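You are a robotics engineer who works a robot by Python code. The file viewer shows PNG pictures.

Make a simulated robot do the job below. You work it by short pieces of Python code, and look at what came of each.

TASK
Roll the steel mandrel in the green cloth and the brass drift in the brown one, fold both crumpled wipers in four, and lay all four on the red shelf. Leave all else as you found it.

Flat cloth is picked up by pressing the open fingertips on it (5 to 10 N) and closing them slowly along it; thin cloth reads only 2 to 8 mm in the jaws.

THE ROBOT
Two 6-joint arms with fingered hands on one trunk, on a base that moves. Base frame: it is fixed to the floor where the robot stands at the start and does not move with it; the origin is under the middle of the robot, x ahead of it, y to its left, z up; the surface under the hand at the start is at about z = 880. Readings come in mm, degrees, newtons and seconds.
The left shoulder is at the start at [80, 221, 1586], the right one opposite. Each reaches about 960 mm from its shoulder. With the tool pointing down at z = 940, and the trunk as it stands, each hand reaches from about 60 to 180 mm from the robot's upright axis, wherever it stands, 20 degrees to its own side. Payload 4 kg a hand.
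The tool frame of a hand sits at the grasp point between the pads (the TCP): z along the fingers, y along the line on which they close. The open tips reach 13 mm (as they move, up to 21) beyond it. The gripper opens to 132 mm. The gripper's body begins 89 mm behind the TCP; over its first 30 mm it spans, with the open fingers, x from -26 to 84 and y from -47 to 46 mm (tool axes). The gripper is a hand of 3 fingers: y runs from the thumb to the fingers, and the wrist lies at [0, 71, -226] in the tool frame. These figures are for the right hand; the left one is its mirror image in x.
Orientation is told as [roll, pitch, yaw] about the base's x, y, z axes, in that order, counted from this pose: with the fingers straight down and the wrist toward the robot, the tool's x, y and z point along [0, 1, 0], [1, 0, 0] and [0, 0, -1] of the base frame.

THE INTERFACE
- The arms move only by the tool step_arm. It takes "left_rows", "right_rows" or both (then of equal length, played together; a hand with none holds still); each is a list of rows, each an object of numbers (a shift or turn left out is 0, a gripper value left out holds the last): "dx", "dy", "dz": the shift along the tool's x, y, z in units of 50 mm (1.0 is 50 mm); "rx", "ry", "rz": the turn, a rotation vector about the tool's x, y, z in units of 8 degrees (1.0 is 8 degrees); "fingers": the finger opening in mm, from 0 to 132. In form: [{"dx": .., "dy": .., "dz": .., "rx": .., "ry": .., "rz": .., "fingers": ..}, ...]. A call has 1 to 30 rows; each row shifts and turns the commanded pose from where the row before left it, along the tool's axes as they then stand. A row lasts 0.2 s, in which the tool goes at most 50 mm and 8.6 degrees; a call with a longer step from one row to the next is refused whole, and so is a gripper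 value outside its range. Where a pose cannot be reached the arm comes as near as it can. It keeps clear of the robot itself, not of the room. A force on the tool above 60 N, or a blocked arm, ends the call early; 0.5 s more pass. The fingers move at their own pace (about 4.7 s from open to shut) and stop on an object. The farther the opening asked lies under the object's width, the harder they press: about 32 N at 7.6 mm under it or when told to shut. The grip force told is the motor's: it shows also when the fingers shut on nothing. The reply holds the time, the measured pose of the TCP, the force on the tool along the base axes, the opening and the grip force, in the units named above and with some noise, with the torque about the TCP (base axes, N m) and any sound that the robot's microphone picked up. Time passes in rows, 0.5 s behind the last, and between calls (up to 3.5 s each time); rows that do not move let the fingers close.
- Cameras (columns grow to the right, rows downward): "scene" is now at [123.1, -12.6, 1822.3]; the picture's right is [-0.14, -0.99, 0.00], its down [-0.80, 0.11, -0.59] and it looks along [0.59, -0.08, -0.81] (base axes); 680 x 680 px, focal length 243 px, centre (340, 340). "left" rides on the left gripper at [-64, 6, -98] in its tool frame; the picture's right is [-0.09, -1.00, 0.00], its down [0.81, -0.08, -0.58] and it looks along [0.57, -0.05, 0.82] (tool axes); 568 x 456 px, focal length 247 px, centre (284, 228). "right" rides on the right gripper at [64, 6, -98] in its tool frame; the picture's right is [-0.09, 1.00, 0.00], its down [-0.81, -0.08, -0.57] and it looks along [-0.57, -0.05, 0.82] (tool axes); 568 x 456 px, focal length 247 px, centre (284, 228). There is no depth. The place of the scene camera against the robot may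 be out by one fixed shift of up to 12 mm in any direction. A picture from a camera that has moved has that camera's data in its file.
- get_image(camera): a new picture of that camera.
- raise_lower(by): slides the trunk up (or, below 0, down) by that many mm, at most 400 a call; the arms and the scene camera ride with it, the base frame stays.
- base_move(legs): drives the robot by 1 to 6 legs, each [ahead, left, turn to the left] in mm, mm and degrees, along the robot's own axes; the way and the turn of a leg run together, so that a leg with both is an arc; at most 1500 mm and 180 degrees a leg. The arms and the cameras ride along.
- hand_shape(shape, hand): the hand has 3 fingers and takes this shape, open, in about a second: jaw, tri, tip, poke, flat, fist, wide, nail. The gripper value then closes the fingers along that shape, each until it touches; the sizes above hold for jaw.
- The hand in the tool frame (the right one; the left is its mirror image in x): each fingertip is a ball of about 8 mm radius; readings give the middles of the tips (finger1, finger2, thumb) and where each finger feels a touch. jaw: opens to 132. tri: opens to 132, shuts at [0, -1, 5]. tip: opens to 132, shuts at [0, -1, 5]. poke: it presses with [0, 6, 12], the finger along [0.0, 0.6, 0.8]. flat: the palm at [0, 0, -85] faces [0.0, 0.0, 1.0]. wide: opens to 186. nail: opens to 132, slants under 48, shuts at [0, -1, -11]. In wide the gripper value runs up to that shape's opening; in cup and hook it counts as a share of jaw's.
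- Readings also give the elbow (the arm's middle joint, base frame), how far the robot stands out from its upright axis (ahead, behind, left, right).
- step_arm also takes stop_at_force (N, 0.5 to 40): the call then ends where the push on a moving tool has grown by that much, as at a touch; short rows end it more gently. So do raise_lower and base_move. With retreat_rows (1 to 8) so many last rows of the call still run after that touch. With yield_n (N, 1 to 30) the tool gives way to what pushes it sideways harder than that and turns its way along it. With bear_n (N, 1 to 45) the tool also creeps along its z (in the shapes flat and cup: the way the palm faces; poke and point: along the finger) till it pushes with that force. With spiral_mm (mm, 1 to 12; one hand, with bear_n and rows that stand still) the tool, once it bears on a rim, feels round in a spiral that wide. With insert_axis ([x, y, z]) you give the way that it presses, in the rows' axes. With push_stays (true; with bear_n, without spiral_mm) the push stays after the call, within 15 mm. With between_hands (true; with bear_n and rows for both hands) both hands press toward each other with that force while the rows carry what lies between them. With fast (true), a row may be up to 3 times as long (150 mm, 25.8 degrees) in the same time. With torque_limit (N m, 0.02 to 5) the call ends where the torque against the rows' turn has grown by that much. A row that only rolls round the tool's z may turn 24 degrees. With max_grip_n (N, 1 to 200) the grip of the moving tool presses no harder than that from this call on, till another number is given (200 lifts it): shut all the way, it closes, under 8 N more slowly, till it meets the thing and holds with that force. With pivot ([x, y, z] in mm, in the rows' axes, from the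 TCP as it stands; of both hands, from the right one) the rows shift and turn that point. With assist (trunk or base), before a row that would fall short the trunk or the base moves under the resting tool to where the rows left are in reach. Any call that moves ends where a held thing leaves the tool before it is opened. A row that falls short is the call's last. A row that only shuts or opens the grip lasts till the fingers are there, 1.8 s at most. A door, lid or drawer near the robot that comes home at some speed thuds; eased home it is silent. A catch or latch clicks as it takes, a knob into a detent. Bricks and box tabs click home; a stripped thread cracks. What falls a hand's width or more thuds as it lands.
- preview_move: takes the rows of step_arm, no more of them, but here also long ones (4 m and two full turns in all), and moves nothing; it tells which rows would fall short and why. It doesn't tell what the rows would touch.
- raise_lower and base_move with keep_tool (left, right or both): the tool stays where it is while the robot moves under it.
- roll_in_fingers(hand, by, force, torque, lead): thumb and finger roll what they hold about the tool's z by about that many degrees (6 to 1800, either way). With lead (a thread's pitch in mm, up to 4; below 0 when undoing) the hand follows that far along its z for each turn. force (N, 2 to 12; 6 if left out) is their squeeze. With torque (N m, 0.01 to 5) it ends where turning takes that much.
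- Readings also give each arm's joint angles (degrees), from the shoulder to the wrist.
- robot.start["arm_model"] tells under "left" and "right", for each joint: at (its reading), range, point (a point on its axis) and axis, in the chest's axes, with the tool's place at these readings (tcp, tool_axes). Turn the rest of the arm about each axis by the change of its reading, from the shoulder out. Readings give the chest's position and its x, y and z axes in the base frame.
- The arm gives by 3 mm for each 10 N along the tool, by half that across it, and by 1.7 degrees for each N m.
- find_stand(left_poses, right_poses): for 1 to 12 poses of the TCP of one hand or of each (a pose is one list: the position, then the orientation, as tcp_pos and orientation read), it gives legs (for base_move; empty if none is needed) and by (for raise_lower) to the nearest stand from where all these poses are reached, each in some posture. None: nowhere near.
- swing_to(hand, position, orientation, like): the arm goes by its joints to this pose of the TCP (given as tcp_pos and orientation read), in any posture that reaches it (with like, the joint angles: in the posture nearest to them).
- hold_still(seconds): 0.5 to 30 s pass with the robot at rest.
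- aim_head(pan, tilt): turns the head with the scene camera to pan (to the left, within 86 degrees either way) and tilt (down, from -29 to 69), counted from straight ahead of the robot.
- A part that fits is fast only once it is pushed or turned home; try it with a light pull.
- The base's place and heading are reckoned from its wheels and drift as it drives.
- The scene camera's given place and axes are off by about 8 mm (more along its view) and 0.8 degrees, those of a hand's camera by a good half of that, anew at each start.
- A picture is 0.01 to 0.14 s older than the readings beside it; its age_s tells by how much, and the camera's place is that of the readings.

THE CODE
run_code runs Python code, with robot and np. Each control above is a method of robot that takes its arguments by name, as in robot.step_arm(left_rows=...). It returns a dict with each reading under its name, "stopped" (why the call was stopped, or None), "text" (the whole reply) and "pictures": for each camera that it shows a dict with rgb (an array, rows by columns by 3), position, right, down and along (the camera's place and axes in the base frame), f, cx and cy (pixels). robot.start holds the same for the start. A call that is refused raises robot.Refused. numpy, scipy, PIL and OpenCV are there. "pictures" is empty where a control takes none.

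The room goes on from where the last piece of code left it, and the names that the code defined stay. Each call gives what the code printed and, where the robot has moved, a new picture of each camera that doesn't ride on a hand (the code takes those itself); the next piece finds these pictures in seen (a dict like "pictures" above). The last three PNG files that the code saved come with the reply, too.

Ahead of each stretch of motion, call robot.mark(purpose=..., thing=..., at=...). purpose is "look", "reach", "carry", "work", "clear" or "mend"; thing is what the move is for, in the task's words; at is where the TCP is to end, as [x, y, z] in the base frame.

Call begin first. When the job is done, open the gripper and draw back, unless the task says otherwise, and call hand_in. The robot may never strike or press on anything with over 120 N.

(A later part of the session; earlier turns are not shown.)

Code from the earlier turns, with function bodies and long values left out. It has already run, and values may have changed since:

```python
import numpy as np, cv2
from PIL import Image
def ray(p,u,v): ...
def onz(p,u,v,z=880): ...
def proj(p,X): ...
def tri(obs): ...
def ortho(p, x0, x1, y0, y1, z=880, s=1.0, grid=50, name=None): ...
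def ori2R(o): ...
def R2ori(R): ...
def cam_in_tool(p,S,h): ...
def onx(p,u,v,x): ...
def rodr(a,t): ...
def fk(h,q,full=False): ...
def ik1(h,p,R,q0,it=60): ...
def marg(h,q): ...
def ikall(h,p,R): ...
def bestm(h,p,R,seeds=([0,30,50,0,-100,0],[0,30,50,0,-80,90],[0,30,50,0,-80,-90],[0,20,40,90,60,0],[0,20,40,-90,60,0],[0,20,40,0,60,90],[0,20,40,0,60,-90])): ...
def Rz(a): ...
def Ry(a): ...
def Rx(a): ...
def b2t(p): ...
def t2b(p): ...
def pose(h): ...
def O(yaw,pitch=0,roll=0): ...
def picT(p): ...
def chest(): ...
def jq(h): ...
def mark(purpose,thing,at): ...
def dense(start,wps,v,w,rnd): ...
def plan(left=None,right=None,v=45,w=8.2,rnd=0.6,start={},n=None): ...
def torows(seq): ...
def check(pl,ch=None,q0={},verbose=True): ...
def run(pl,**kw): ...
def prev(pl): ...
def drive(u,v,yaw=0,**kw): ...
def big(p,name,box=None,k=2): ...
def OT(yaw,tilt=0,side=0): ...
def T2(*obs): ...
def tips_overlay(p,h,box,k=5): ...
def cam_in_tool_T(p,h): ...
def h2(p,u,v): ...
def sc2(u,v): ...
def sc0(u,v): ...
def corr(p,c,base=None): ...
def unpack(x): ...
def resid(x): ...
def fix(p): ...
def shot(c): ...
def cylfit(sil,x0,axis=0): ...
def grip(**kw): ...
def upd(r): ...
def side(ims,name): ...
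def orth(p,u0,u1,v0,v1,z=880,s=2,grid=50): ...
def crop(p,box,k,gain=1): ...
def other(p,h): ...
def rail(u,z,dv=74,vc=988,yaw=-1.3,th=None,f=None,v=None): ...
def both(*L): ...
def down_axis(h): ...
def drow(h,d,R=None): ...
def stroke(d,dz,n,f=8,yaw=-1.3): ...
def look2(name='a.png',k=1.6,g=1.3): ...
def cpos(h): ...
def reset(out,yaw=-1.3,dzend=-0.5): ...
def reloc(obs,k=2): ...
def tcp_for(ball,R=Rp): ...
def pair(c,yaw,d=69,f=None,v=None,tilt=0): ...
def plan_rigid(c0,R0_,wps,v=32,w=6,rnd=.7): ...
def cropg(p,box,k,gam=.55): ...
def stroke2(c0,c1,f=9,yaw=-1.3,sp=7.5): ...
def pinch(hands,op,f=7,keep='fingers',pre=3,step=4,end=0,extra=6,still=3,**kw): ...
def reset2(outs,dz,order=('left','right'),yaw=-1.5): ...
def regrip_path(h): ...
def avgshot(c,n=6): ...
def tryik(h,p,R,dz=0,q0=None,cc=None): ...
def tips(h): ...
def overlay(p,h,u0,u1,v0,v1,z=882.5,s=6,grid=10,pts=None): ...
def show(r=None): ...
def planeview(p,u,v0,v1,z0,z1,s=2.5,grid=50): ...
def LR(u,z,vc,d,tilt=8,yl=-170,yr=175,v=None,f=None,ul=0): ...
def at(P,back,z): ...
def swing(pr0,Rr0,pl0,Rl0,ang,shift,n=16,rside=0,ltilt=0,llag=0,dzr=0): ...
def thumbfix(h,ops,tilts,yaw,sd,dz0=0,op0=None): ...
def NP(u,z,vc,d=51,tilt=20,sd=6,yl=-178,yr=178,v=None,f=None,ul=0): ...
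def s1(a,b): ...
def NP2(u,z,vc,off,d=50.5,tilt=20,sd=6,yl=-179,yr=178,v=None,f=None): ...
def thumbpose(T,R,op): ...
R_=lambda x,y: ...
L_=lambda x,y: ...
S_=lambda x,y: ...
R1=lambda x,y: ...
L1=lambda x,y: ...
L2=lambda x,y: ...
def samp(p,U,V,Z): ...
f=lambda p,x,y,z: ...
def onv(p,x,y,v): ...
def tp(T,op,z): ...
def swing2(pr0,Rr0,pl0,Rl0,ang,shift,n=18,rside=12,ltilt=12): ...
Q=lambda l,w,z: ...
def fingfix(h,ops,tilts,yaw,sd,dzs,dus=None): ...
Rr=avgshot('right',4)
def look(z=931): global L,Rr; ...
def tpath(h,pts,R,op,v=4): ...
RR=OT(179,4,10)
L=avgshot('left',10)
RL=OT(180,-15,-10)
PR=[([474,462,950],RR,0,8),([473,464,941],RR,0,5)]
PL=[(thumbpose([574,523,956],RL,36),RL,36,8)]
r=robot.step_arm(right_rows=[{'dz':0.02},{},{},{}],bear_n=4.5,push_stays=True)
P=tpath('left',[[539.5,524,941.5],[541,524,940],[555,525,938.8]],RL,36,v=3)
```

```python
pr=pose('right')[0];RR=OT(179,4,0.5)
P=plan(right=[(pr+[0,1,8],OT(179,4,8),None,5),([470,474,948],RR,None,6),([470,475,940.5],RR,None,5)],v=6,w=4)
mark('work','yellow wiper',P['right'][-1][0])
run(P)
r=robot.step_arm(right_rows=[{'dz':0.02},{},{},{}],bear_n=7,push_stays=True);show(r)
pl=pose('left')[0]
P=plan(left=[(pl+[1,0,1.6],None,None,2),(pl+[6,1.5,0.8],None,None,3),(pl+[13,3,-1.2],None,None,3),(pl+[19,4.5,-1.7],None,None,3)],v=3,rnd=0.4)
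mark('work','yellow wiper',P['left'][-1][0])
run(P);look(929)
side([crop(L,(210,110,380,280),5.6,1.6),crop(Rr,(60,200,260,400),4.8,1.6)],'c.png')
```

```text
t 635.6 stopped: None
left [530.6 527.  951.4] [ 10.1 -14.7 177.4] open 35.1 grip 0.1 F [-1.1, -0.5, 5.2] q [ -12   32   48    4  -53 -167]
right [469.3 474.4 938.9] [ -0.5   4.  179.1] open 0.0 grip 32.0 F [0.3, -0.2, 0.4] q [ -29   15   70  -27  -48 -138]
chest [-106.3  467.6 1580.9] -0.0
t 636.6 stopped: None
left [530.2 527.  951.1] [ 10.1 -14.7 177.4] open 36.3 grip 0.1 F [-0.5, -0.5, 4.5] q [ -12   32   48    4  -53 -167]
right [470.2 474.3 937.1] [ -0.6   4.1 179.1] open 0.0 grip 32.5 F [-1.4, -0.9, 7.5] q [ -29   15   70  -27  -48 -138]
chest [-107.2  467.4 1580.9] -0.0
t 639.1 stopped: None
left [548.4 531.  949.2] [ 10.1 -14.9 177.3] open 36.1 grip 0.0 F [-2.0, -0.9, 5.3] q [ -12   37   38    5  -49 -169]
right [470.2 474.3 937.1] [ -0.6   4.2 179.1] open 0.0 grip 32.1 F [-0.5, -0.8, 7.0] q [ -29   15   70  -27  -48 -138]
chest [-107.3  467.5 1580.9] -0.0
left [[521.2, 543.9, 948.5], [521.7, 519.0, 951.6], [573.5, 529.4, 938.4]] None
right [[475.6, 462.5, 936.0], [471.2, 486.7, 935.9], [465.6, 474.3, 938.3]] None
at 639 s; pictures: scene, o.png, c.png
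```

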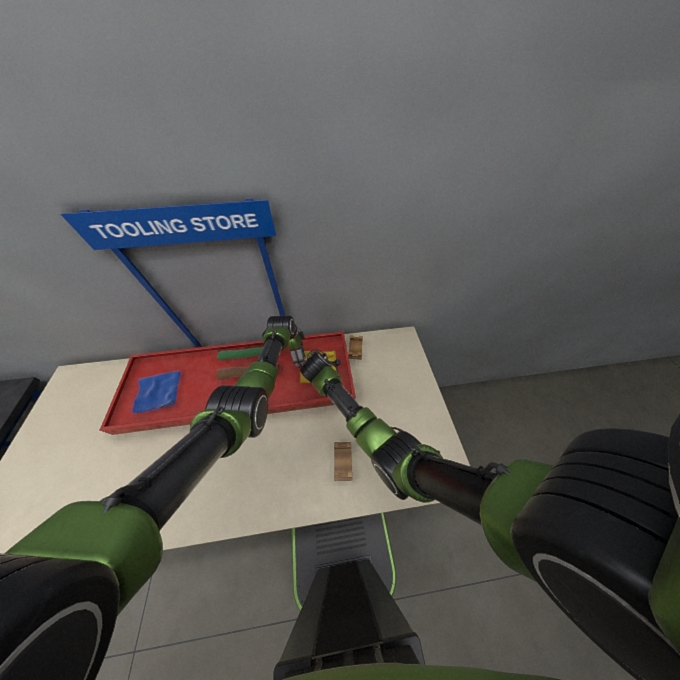

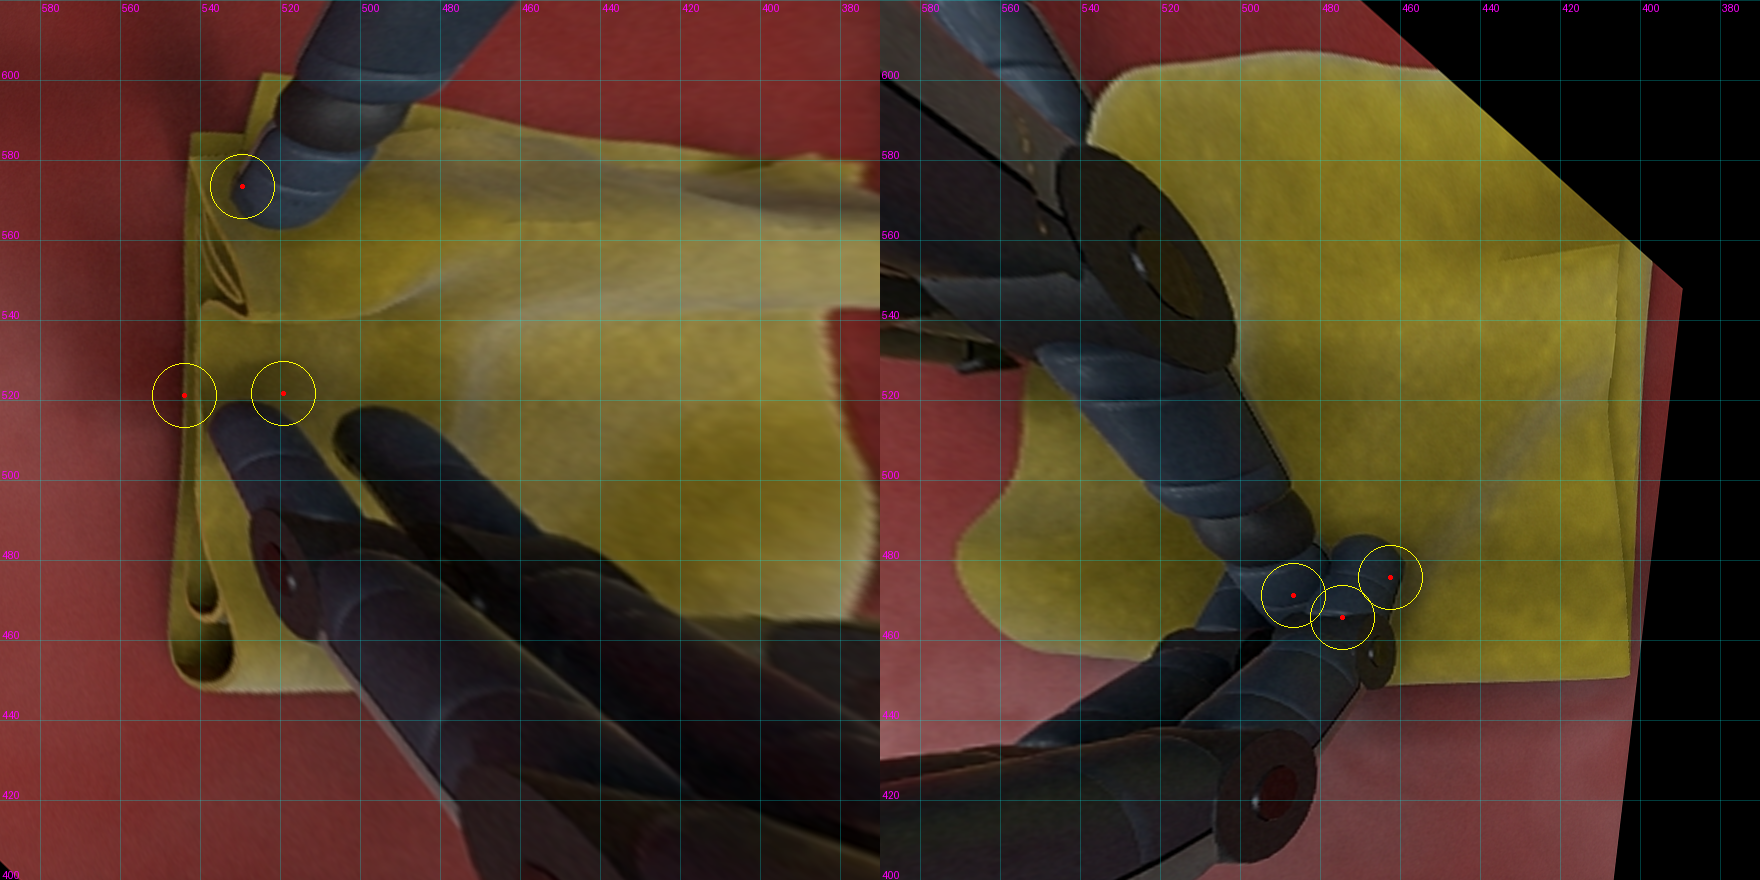

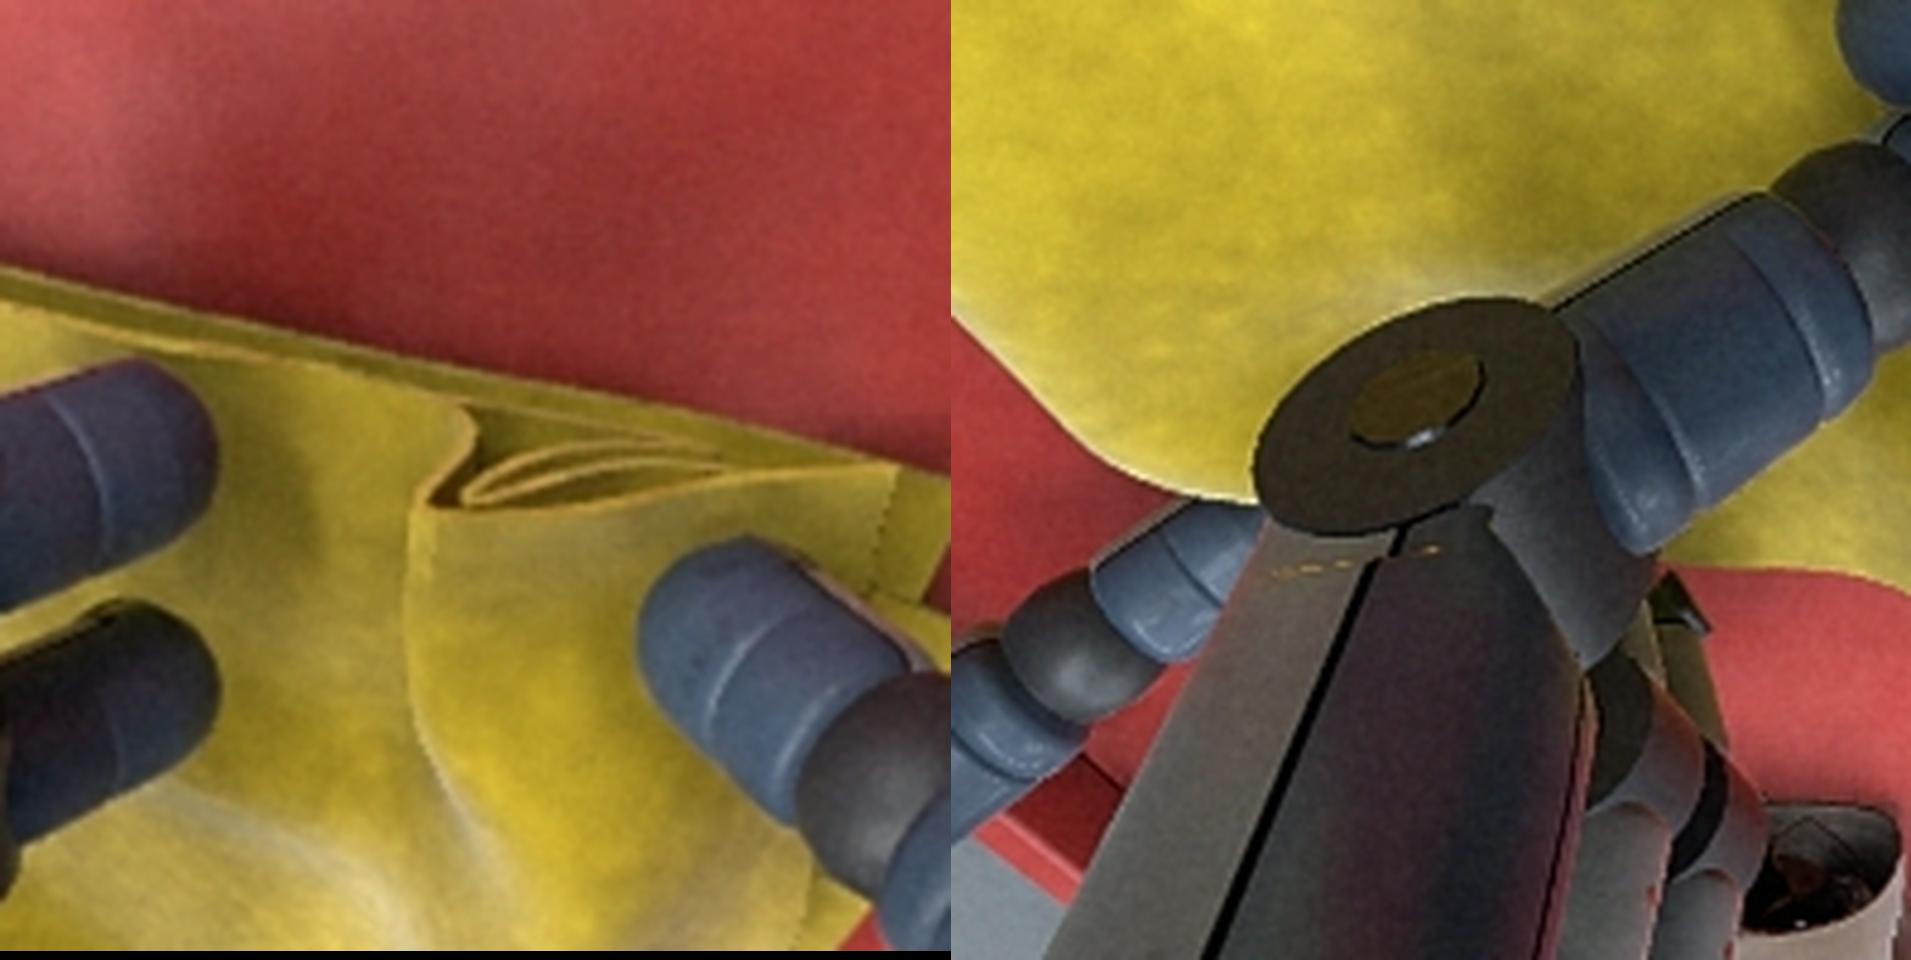

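```python
pl=pose('left')[0]
P=plan(left=[(pl+[1,0,0.8],None,None,2),(pl+[13,0,0.2],None,None,3)],v=3,rnd=0.4)
mark('work','yellow wiper',P['left'][-1][0])
run(P);look(929)
a=crop(L,(190,110,360,280),5.6,1.6)
pl=pose('left')[0];pr=pose('right')[0]
P=plan(left=[(pl+[0,0,12],None,None,8),(pl+[-15,15,55],OT(180,-5,-8),None,20)],right=[(pr+[0,0,12],None,None,8),(pr+[5,-30,60],OT(179,2,6),20,20)],v=20,w=5)
mark('clear','yellow wiper',P['left'][-1][0])
run(P);look(929)
side([Image.fromarray(L['rgb']).resize((965,775)),Image.fromarray(Rr['rgb']).resize((965,775))],'c.png')
a.save('a.png')
```

```text
t 641.1 stopped: None
left [561.6 531.2 948.6] [ 10.1 -14.9 177.2] open 36.7 grip 0.0 F [-2.0, -0.3, 4.4] q [ -11   42   29    6  -45 -170]
right [470.5 474.4 937.1] [ -0.6   4.2 179.1] open 0.0 grip 31.7 F [0.0, -0.8, 6.6] q [ -29   15   70  -27  -48 -138]
chest [-106.9  467.6 1580.9] -0.0
left [[534.5, 544.1, 947.9], [534.9, 519.3, 951.0], [588.7, 529.0, 937.1]] None
right [[475.9, 462.5, 936.0], [471.5, 486.8, 935.9], [465.9, 474.3, 938.3]] None
t 643.1 stopped: None
left [ 546.8  546.3 1003.5] [  8.1  -5.  179.3] open 35.0 grip 0.0 F [0.7, -0.6, 0.8] q [ -12   25   68    0  -57 -166]
right [474.8 443.7 993.9] [ -6.1   1.5 178.8] open 20.2 grip 0.0 F [-0.6, 0.4, -0.1] q [ -22   12   84  -14  -56 -151]
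chest [-105.6  467.6 1580.9] -0.0
left [[519.8, 558.5, 998.5], [520.5, 533.6, 1001.0], [573.4, 545.1, 996.7]] None
right [[457.8, 433.0, 988.1], [457.4, 456.4, 989.3], [494.7, 443.2, 990.9]] None
at 643 s; pictures: scene, o.png, c.png, a.png
```

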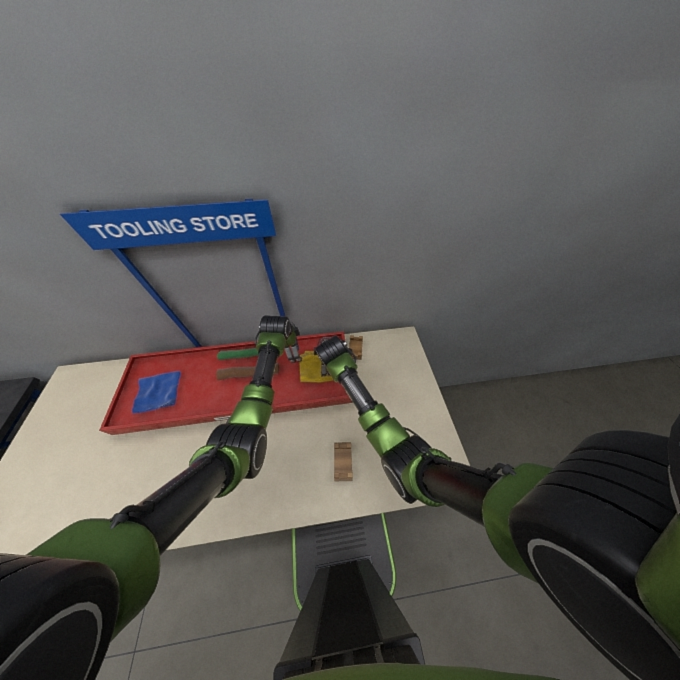

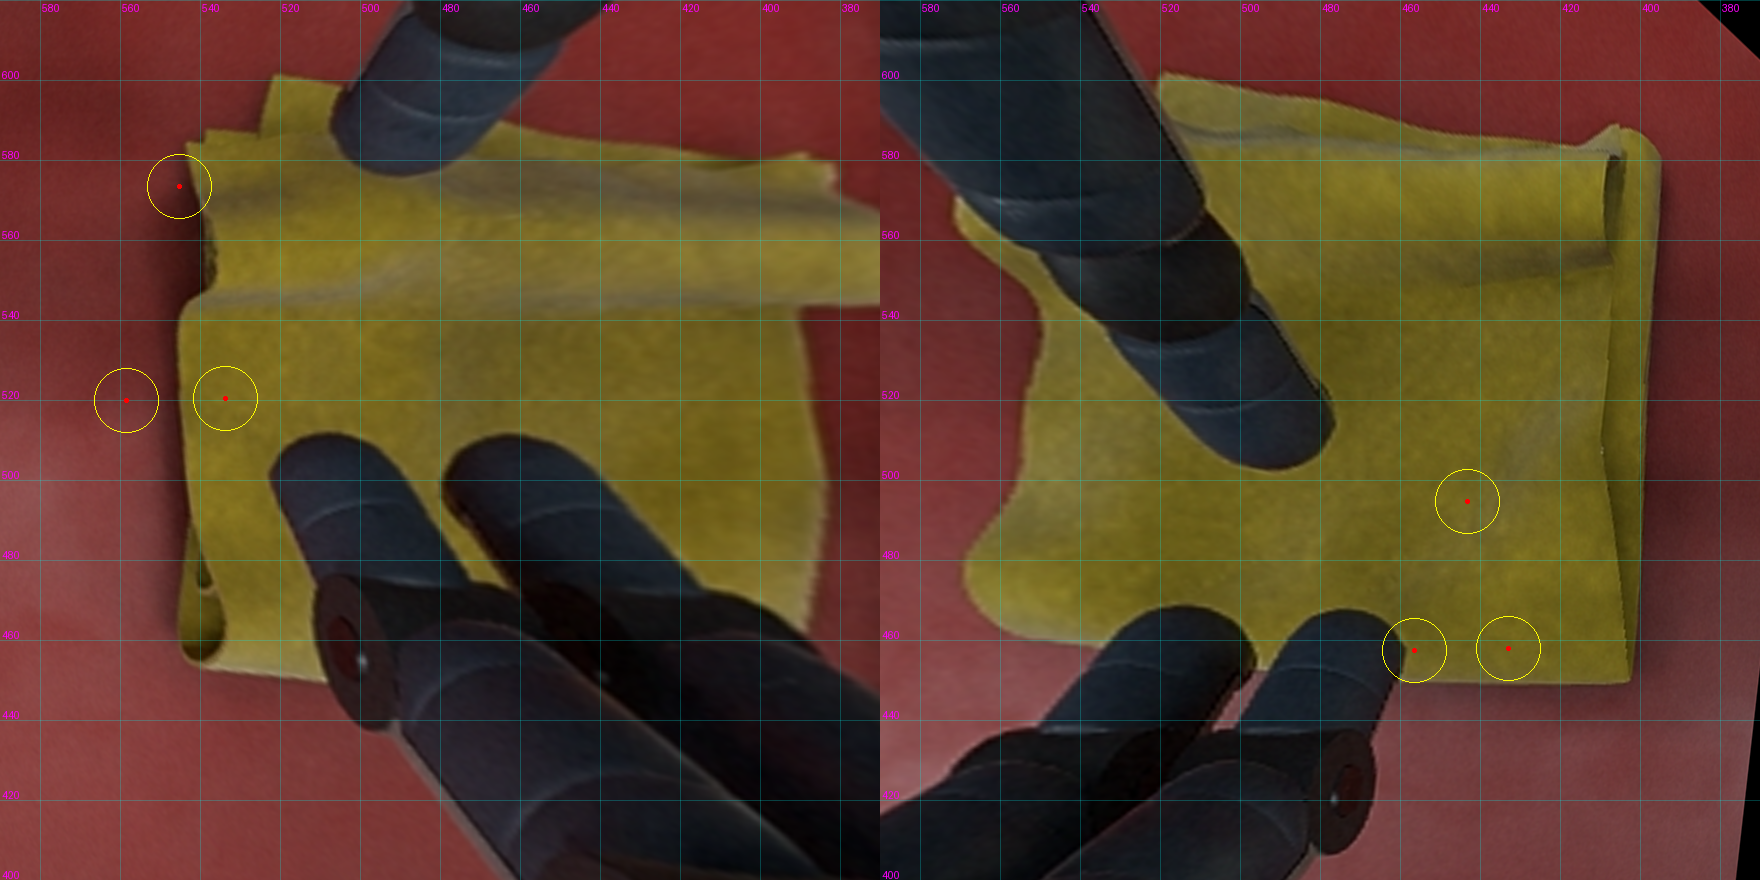

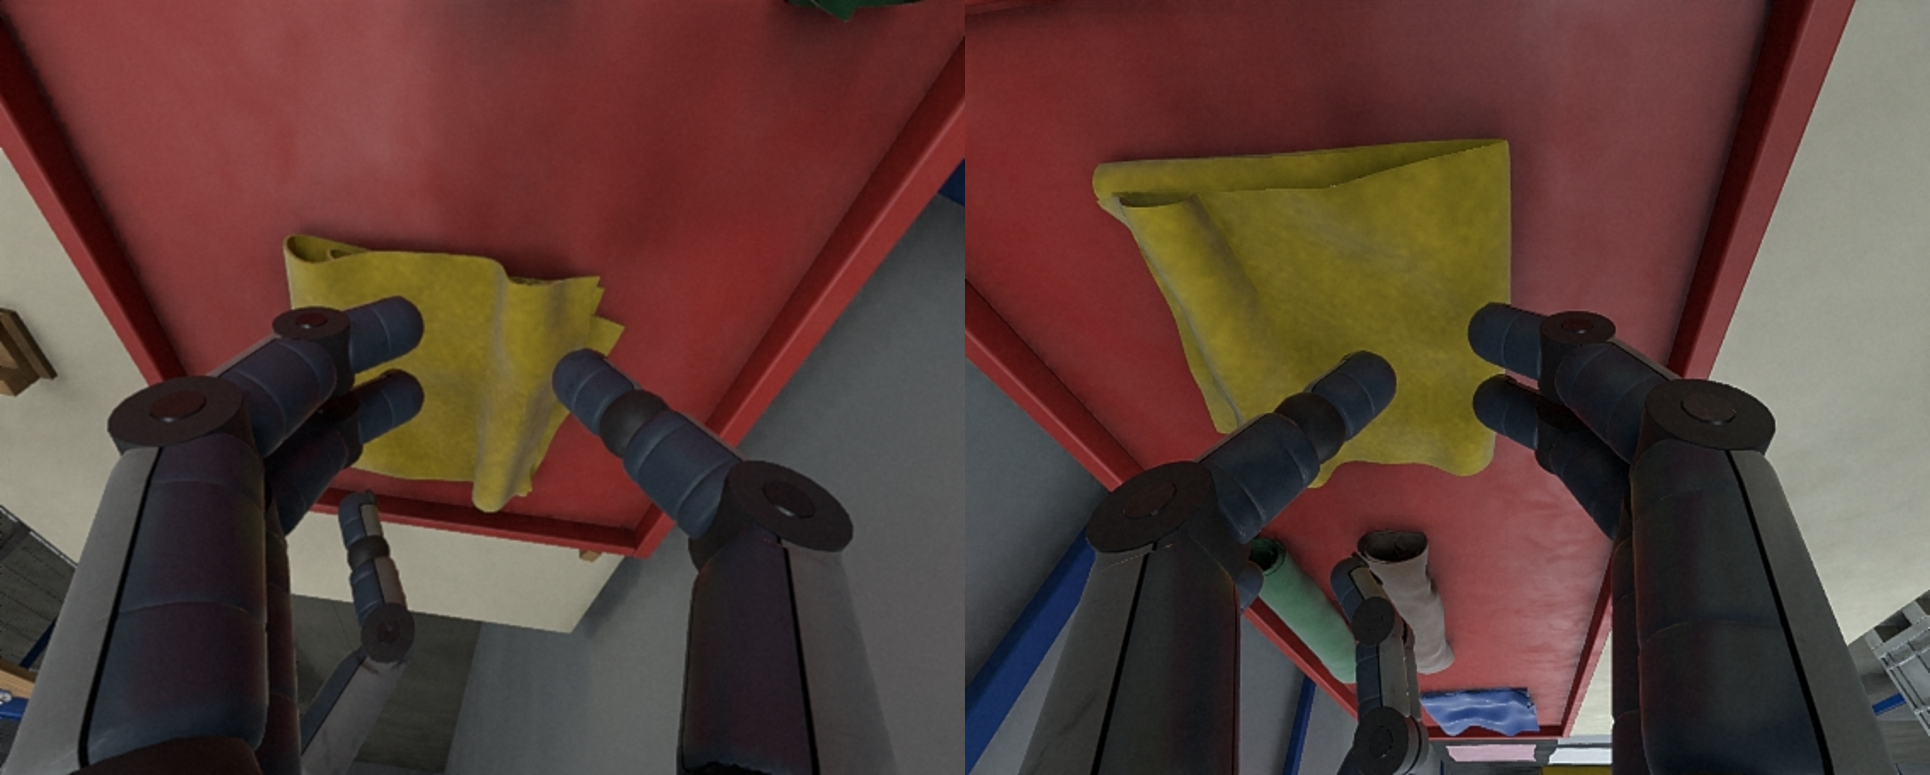

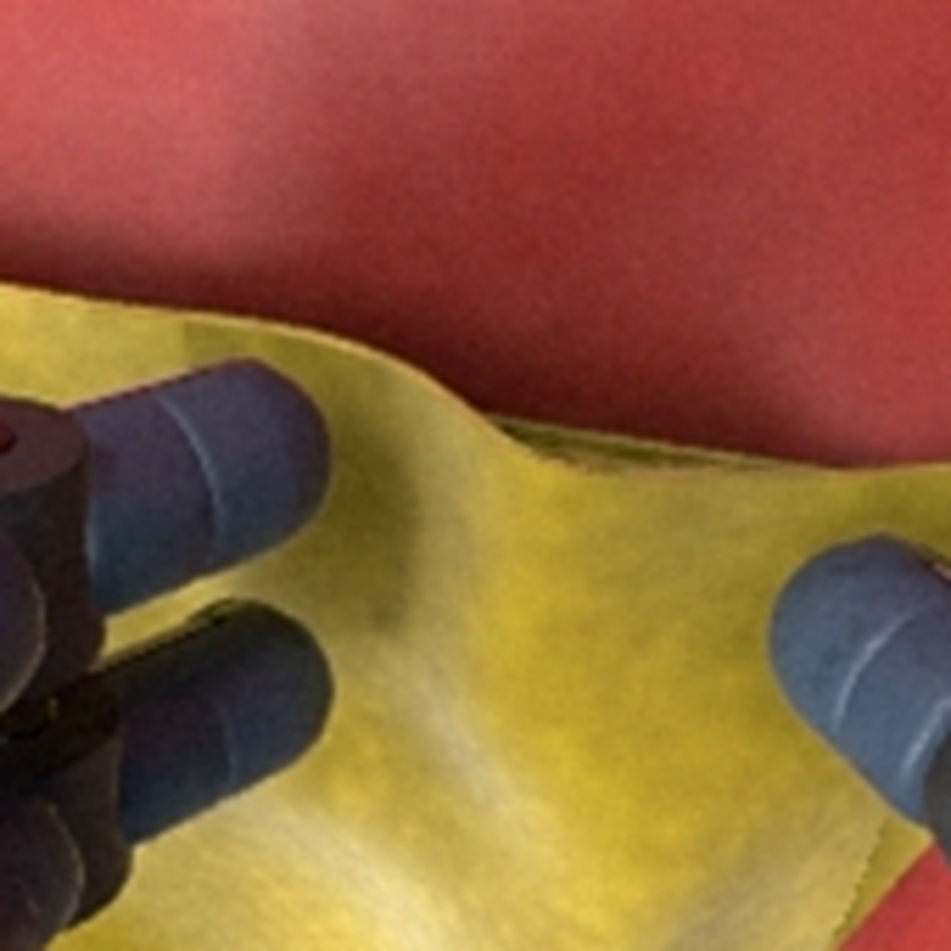

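```python
L=avgshot('left',10);Rr=avgshot('right',10);S=avgshot('scene',8)
side([crop(L,(250,130,390,320),6.5,1.7),crop(Rr,(60,80,230,300),5.6,1.7)],'c.png')
k=1.699
print('right end',tri([(L,488/k,511/k),(Rr,(1122-965)/k,205/k)]))
print('left end',tri([(L,512/k,283/k),(Rr,(1320-965)/k,487/k)]))
print('crease left',tri([(L,297/k,262/k),(Rr,(1470-965)/k,476/k)]))
orth(S,400,640,360,600,z=930,s=4,grid=20).save('o.png')
```

```text
right end (array([556. , 401.3, 957.2]), [array([1.6, 1.7]), array([6. , 0.2])])
left end (array([549.8, 545.7, 948.1]), [array([1.2, 0.7]), array([ 1., -0.])])
crease left (array([471. , 544.1, 949.4]), [array([3.7, 0.8]), array([2.4, 1. ])])
at 643 s; pictures: c.png, o.png
```

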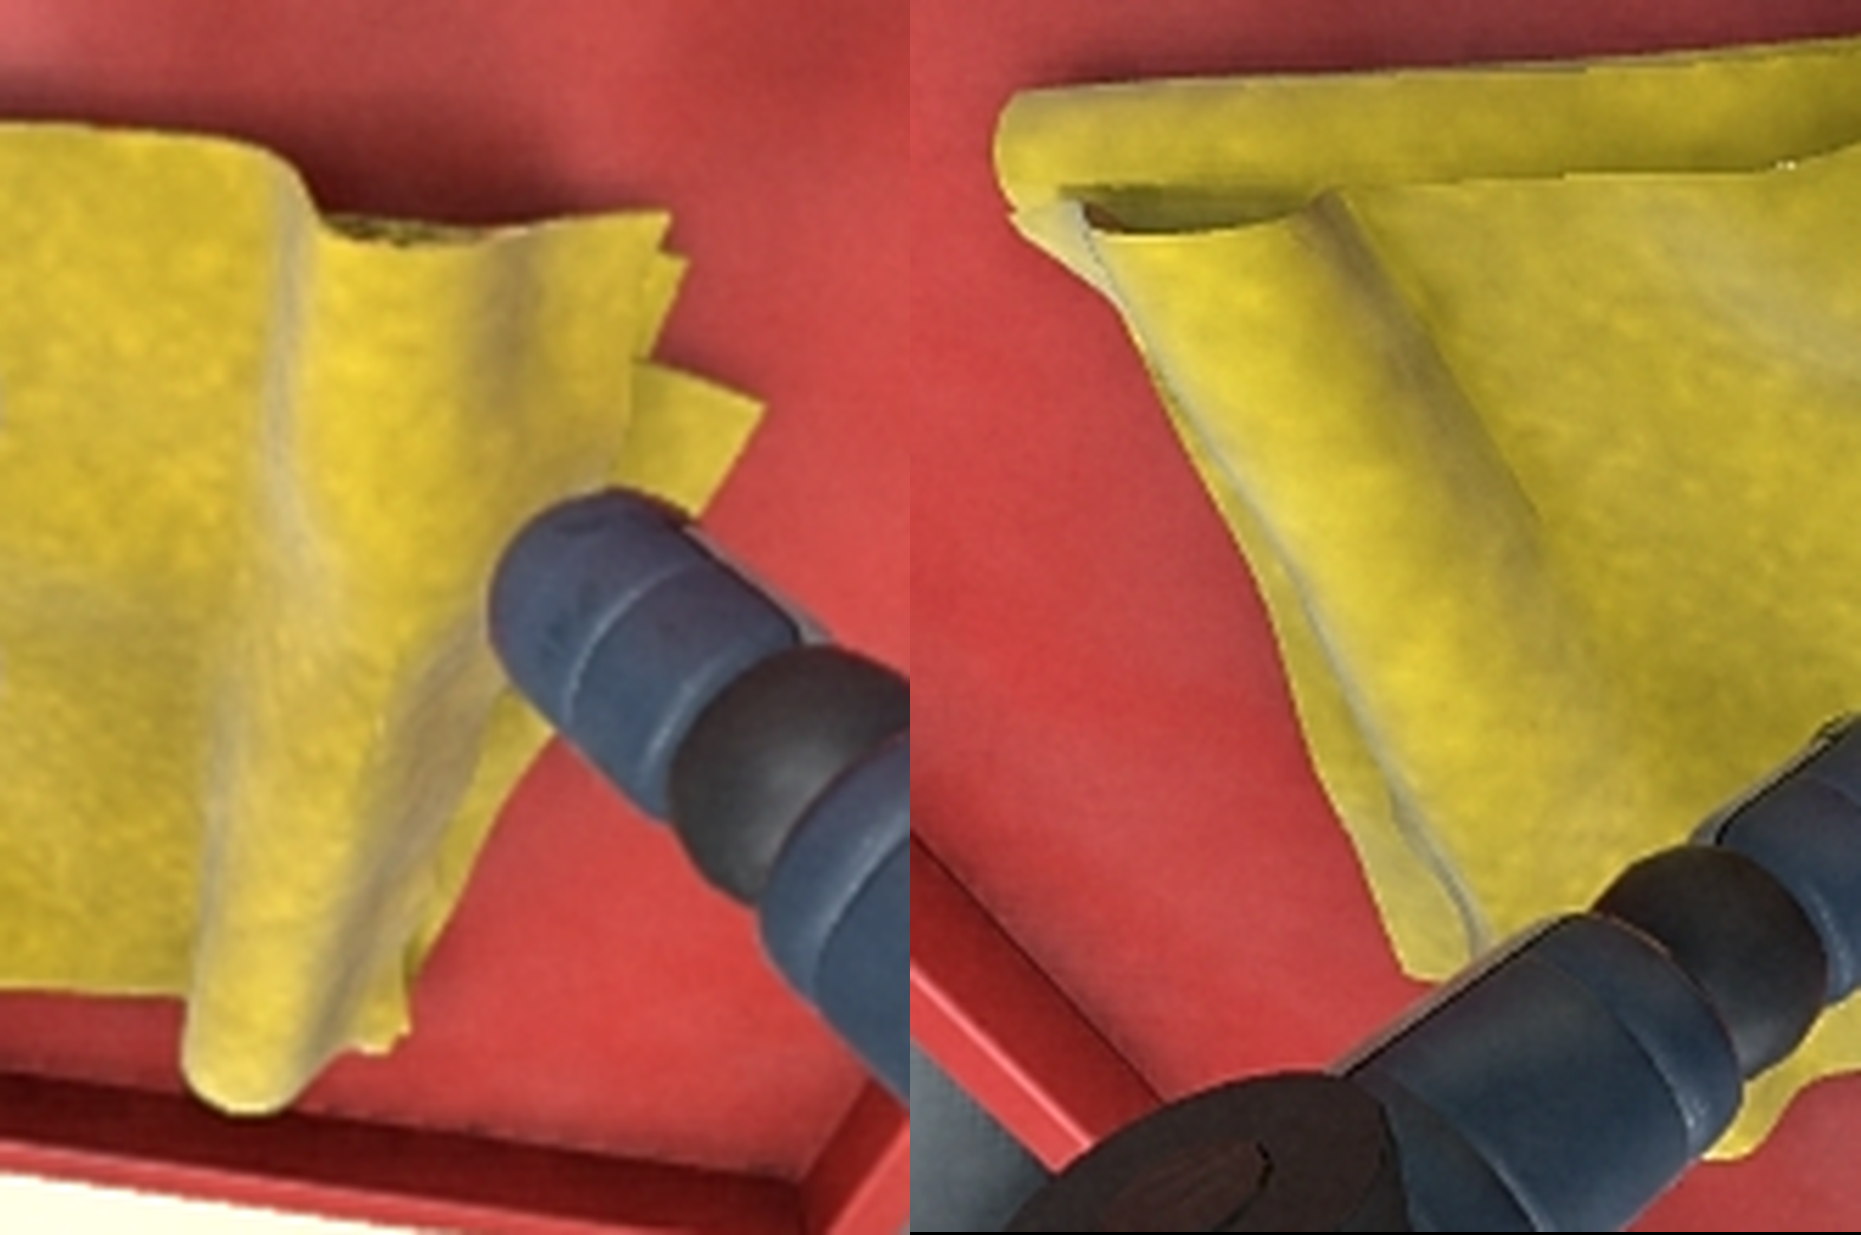

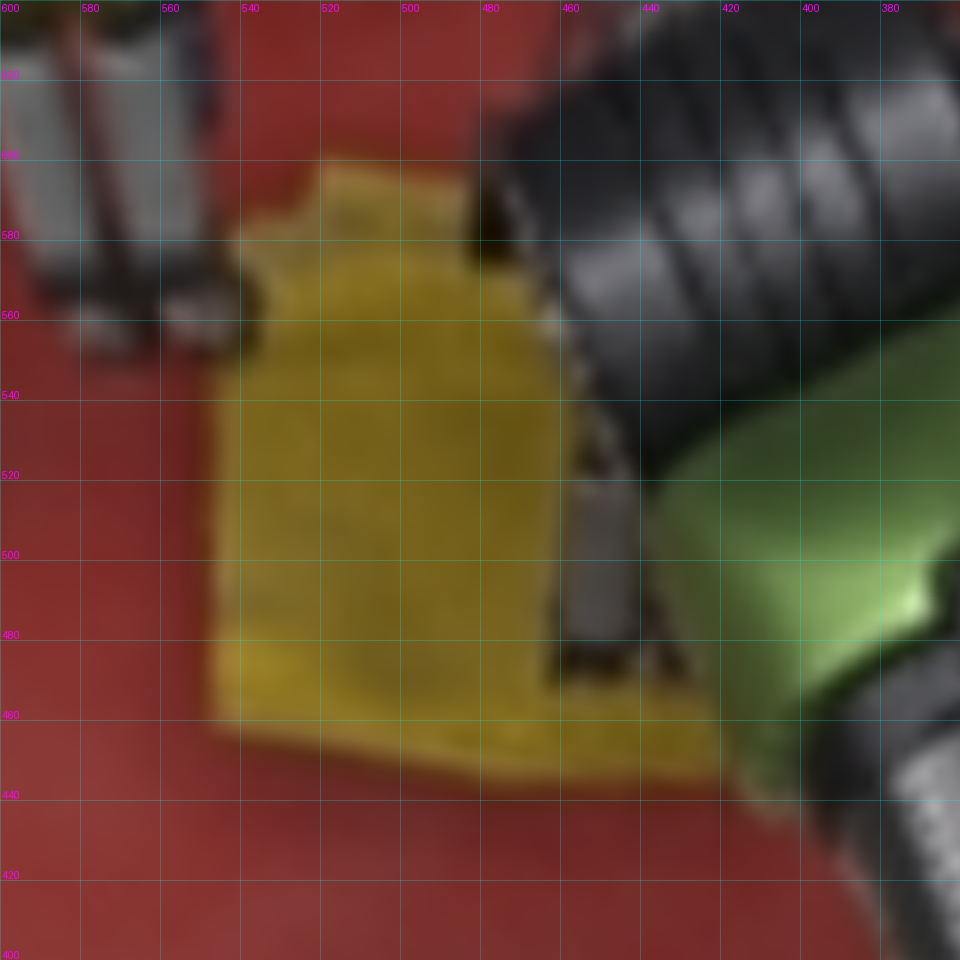

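```python
RL=OT(138,-13,-10);RR=OT(180,2,6)
PL=[(thumbpose([583,490,985],OT(158,-9,-9),32),OT(158,-9,-9),32,20),(thumbpose([584,443,964],RL,30),RL,30,14),(thumbpose([579,440,948],RL,30),RL,30,6),(thumbpose([577,440,937.5],RL,30),RL,30,4)]
PR=[([484,425,975],OT(180,2,8),6,8),([490,422,950],RR,0,6)]
P=plan(left=PL,right=PR,v=16,w=6);print(len(P['left']));prev(P);print(check(P))
for h in('left','right'):
    p_,R_1,_=P[h][-1];print(h,np.round(p_),'wrist',np.round(p_+R_1@np.array([0,71,-226])),'fing',np.round(p_+R_1@np.array([0,23,4])))
```

```text
17
left hand would fall short: row 3, 4, 5, 6, 7, 8, 9 (row 3: joint 6 at its end (1 is at the shoulder); short by 4.0 mm and 3.0 degrees; the last pose is in reach with the trunk moved by -150.0 mm; with assist the robot looks for a place from which the rows are in reach)
left fingertips at the last pose, as now bent (base frame): [[1081.0, 8.0, 935.0], [1063.0, -7.0, 941.0], [1107.0, -39.0, 937.0]]
right fingertips at the last pose, as now bent (base frame): [[998.0, -56.0, 944.0], [1000.0, -32.0, 946.0], [1037.0, -48.0, 947.0]]
left rows 16 err 247.6 margin 0.0 jump 20 qend [ -12   42   31   37  -46 -172] wrist [ 549.  561. 1191.]
right rows 16 err 0.0 margin 17.2 jump 2 qend [ -19   14   72  -12  -45 -154] wrist [ 411.  399. 1167.]
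arm gap 123
{'left': array([ -12.4,   41.8,   31.2,   37.4,  -45.5, -172. ]), 'right': array([ -19. ,   14.3,   71.9,  -11.7,  -45.1, -153.6])}
left [561. 457. 942.] wrist [ 560.  544. 1163.] fing [543. 472. 940.]
right [490. 422. 950.] wrist [ 411.  399. 1172.] fing [467. 423. 945.]
at 643 s; pictures: scene
```

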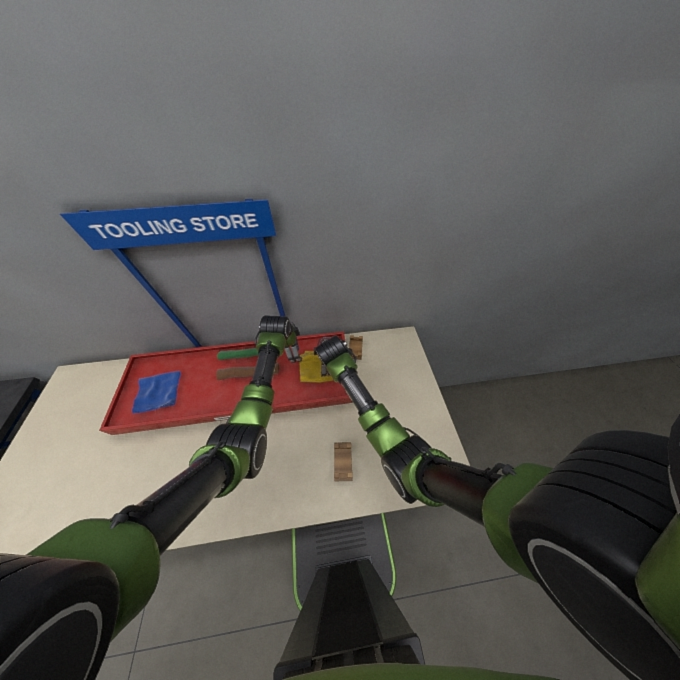

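```python
RL=OT(182,-11,-11);RR=OT(180,7,2)
PL=[(thumbpose([582,500,988],OT(181,-8,-10),36),OT(181,-8,-10),36,20),(thumbpose([584,460,968],RL,36),RL,36,14),(thumbpose([580,457,948],RL,36),RL,36,7),(thumbpose([578,457,938],RL,36),RL,36,4)]
PR=[([472,426,972],OT(180,5,4),6,8),([474,423,952],RR,0,6),([474,423,942],RR,0,4)]
P=plan(left=PL,right=PR,v=16,w=6);print(len(P['left']));prev(P);print(check(P))
for h in('left','right'):
    p_,R_1,_=P[h][-1];print(h,np.round(p_),'wrist',np.round(p_+R_1@np.array([0,71,-226])),'fing',np.round(p_+R_1@np.array([0,26,4])))
for a,b in zip(P['left'],P['right']): print(np.round(a[0]),np.round(b[0]))
```

```text
16
every row is in reach
left fingertips at the last pose, as now bent (base frame): [[1057.0, -3.0, 945.0], [1055.0, -27.0, 948.0], [1108.0, -19.0, 938.0]]
right fingertips at the last pose, as now bent (base frame): [[983.0, -54.0, 935.0], [985.0, -30.0, 936.0], [1021.0, -45.0, 941.0]]
left rows 15 err 0.0 margin 6.4 jump 5 qend [ -19   43   25   -2  -38 -156] wrist [ 527.  500. 1173.]
right rows 15 err 0.0 margin 21.4 jump 2 qend [ -23   10   75  -23  -42 -146] wrist [ 376.  416. 1152.]
arm gap 127
{'left': array([ -18.6,   43.4,   24.8,   -1.6,  -37.9, -155.6]), 'right': array([ -22.5,   10.2,   74.9,  -22.5,  -42.3, -145.8])}
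left [553. 458. 947.] wrist [ 526.  500. 1178.] fing [527. 457. 948.]
right [474. 423. 942.] wrist [ 376.  415. 1158.] fing [449. 423. 935.]
[ 547.  546. 1004.] [475. 444. 994.]
[ 547.  545. 1003.] [475. 444. 994.]
[ 549.  538. 1002.] [475. 442. 992.]
[552. 521. 999.] [474. 439. 988.]
[555. 504. 995.] [473. 435. 983.]
[557. 490. 991.] [473. 431. 978.]
[558. 479. 985.] [472. 427. 972.]
[558. 468. 980.] [472. 425. 968.]
[558. 461. 974.] [473. 425. 962.]
[557. 459. 967.] [473. 424. 958.]
[556. 458. 961.] [474. 423. 953.]
[555. 458. 956.] [474. 423. 949.]
[554. 458. 952.] [474. 423. 946.]
[553. 458. 949.] [474. 423. 943.]
[553. 458. 947.] [474. 423. 942.]
[553. 458. 947.] [474. 423. 942.]
at 643 s; pictures: scene
```

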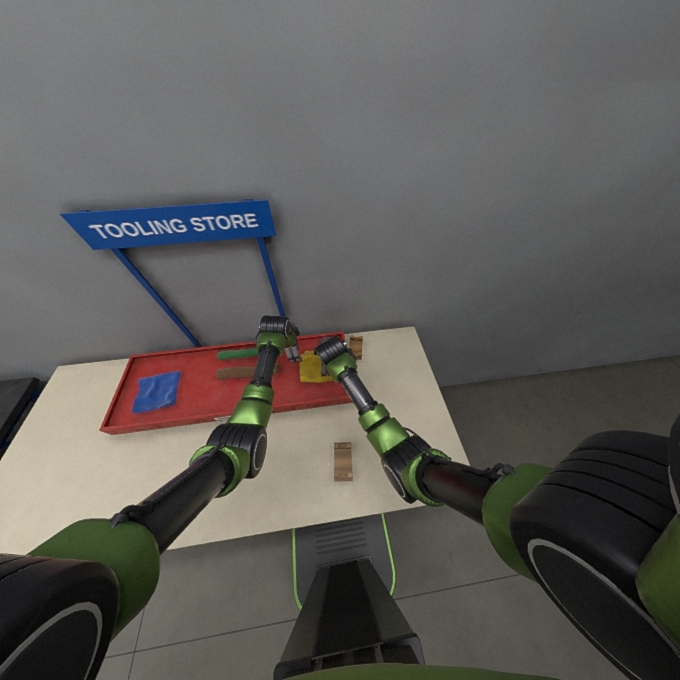

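```python
RR=OT(180,7,5)
PL=[(thumbpose([582,502,988],OT(181,-8,-10),36),OT(181,-8,-10),36,20),(thumbpose([584,463,968],RL,36),RL,36,14),(thumbpose([580,460,948],RL,36),RL,36,7),(thumbpose([578,460,937.5],RL,36),RL,36,4)]
PR=[([472,428,972],OT(180,5,5),6,8),([473,425,952],RR,0,6),([473,425,942],RR,0,4)]
P=plan(left=PL,right=PR,v=16,w=6)
mark('work','yellow wiper',P['left'][-1][0])
run(P);look(929)
side([Image.fromarray(L['rgb']).resize((965,775)),Image.fromarray(Rr['rgb']).resize((965,775))],'c.png')
```

```text
t 646.2 stopped: None
left [554.6 460.3 947.4] [ 11.  -11.  179.9] open 34.1 grip 0.1 F [0.5, -0.5, 3.3] q [ -18   40   34   -1  -42 -156]
right [472.8 425.2 942.1] [ -4.8   6.8 179.4] open 0.0 grip 32.4 F [0.1, -0.3, -0.1] q [ -22    9   78  -19  -42 -147]
chest [-105.6  467.2 1580.9] -0.0
left [[527.0, 471.9, 944.7], [528.5, 447.1, 948.2], [579.1, 459.4, 938.8]] None
right [[474.5, 413.4, 939.8], [473.5, 437.4, 941.1], [472.2, 425.7, 941.9]] None
at 646 s; pictures: scene, o.png, c.png
```

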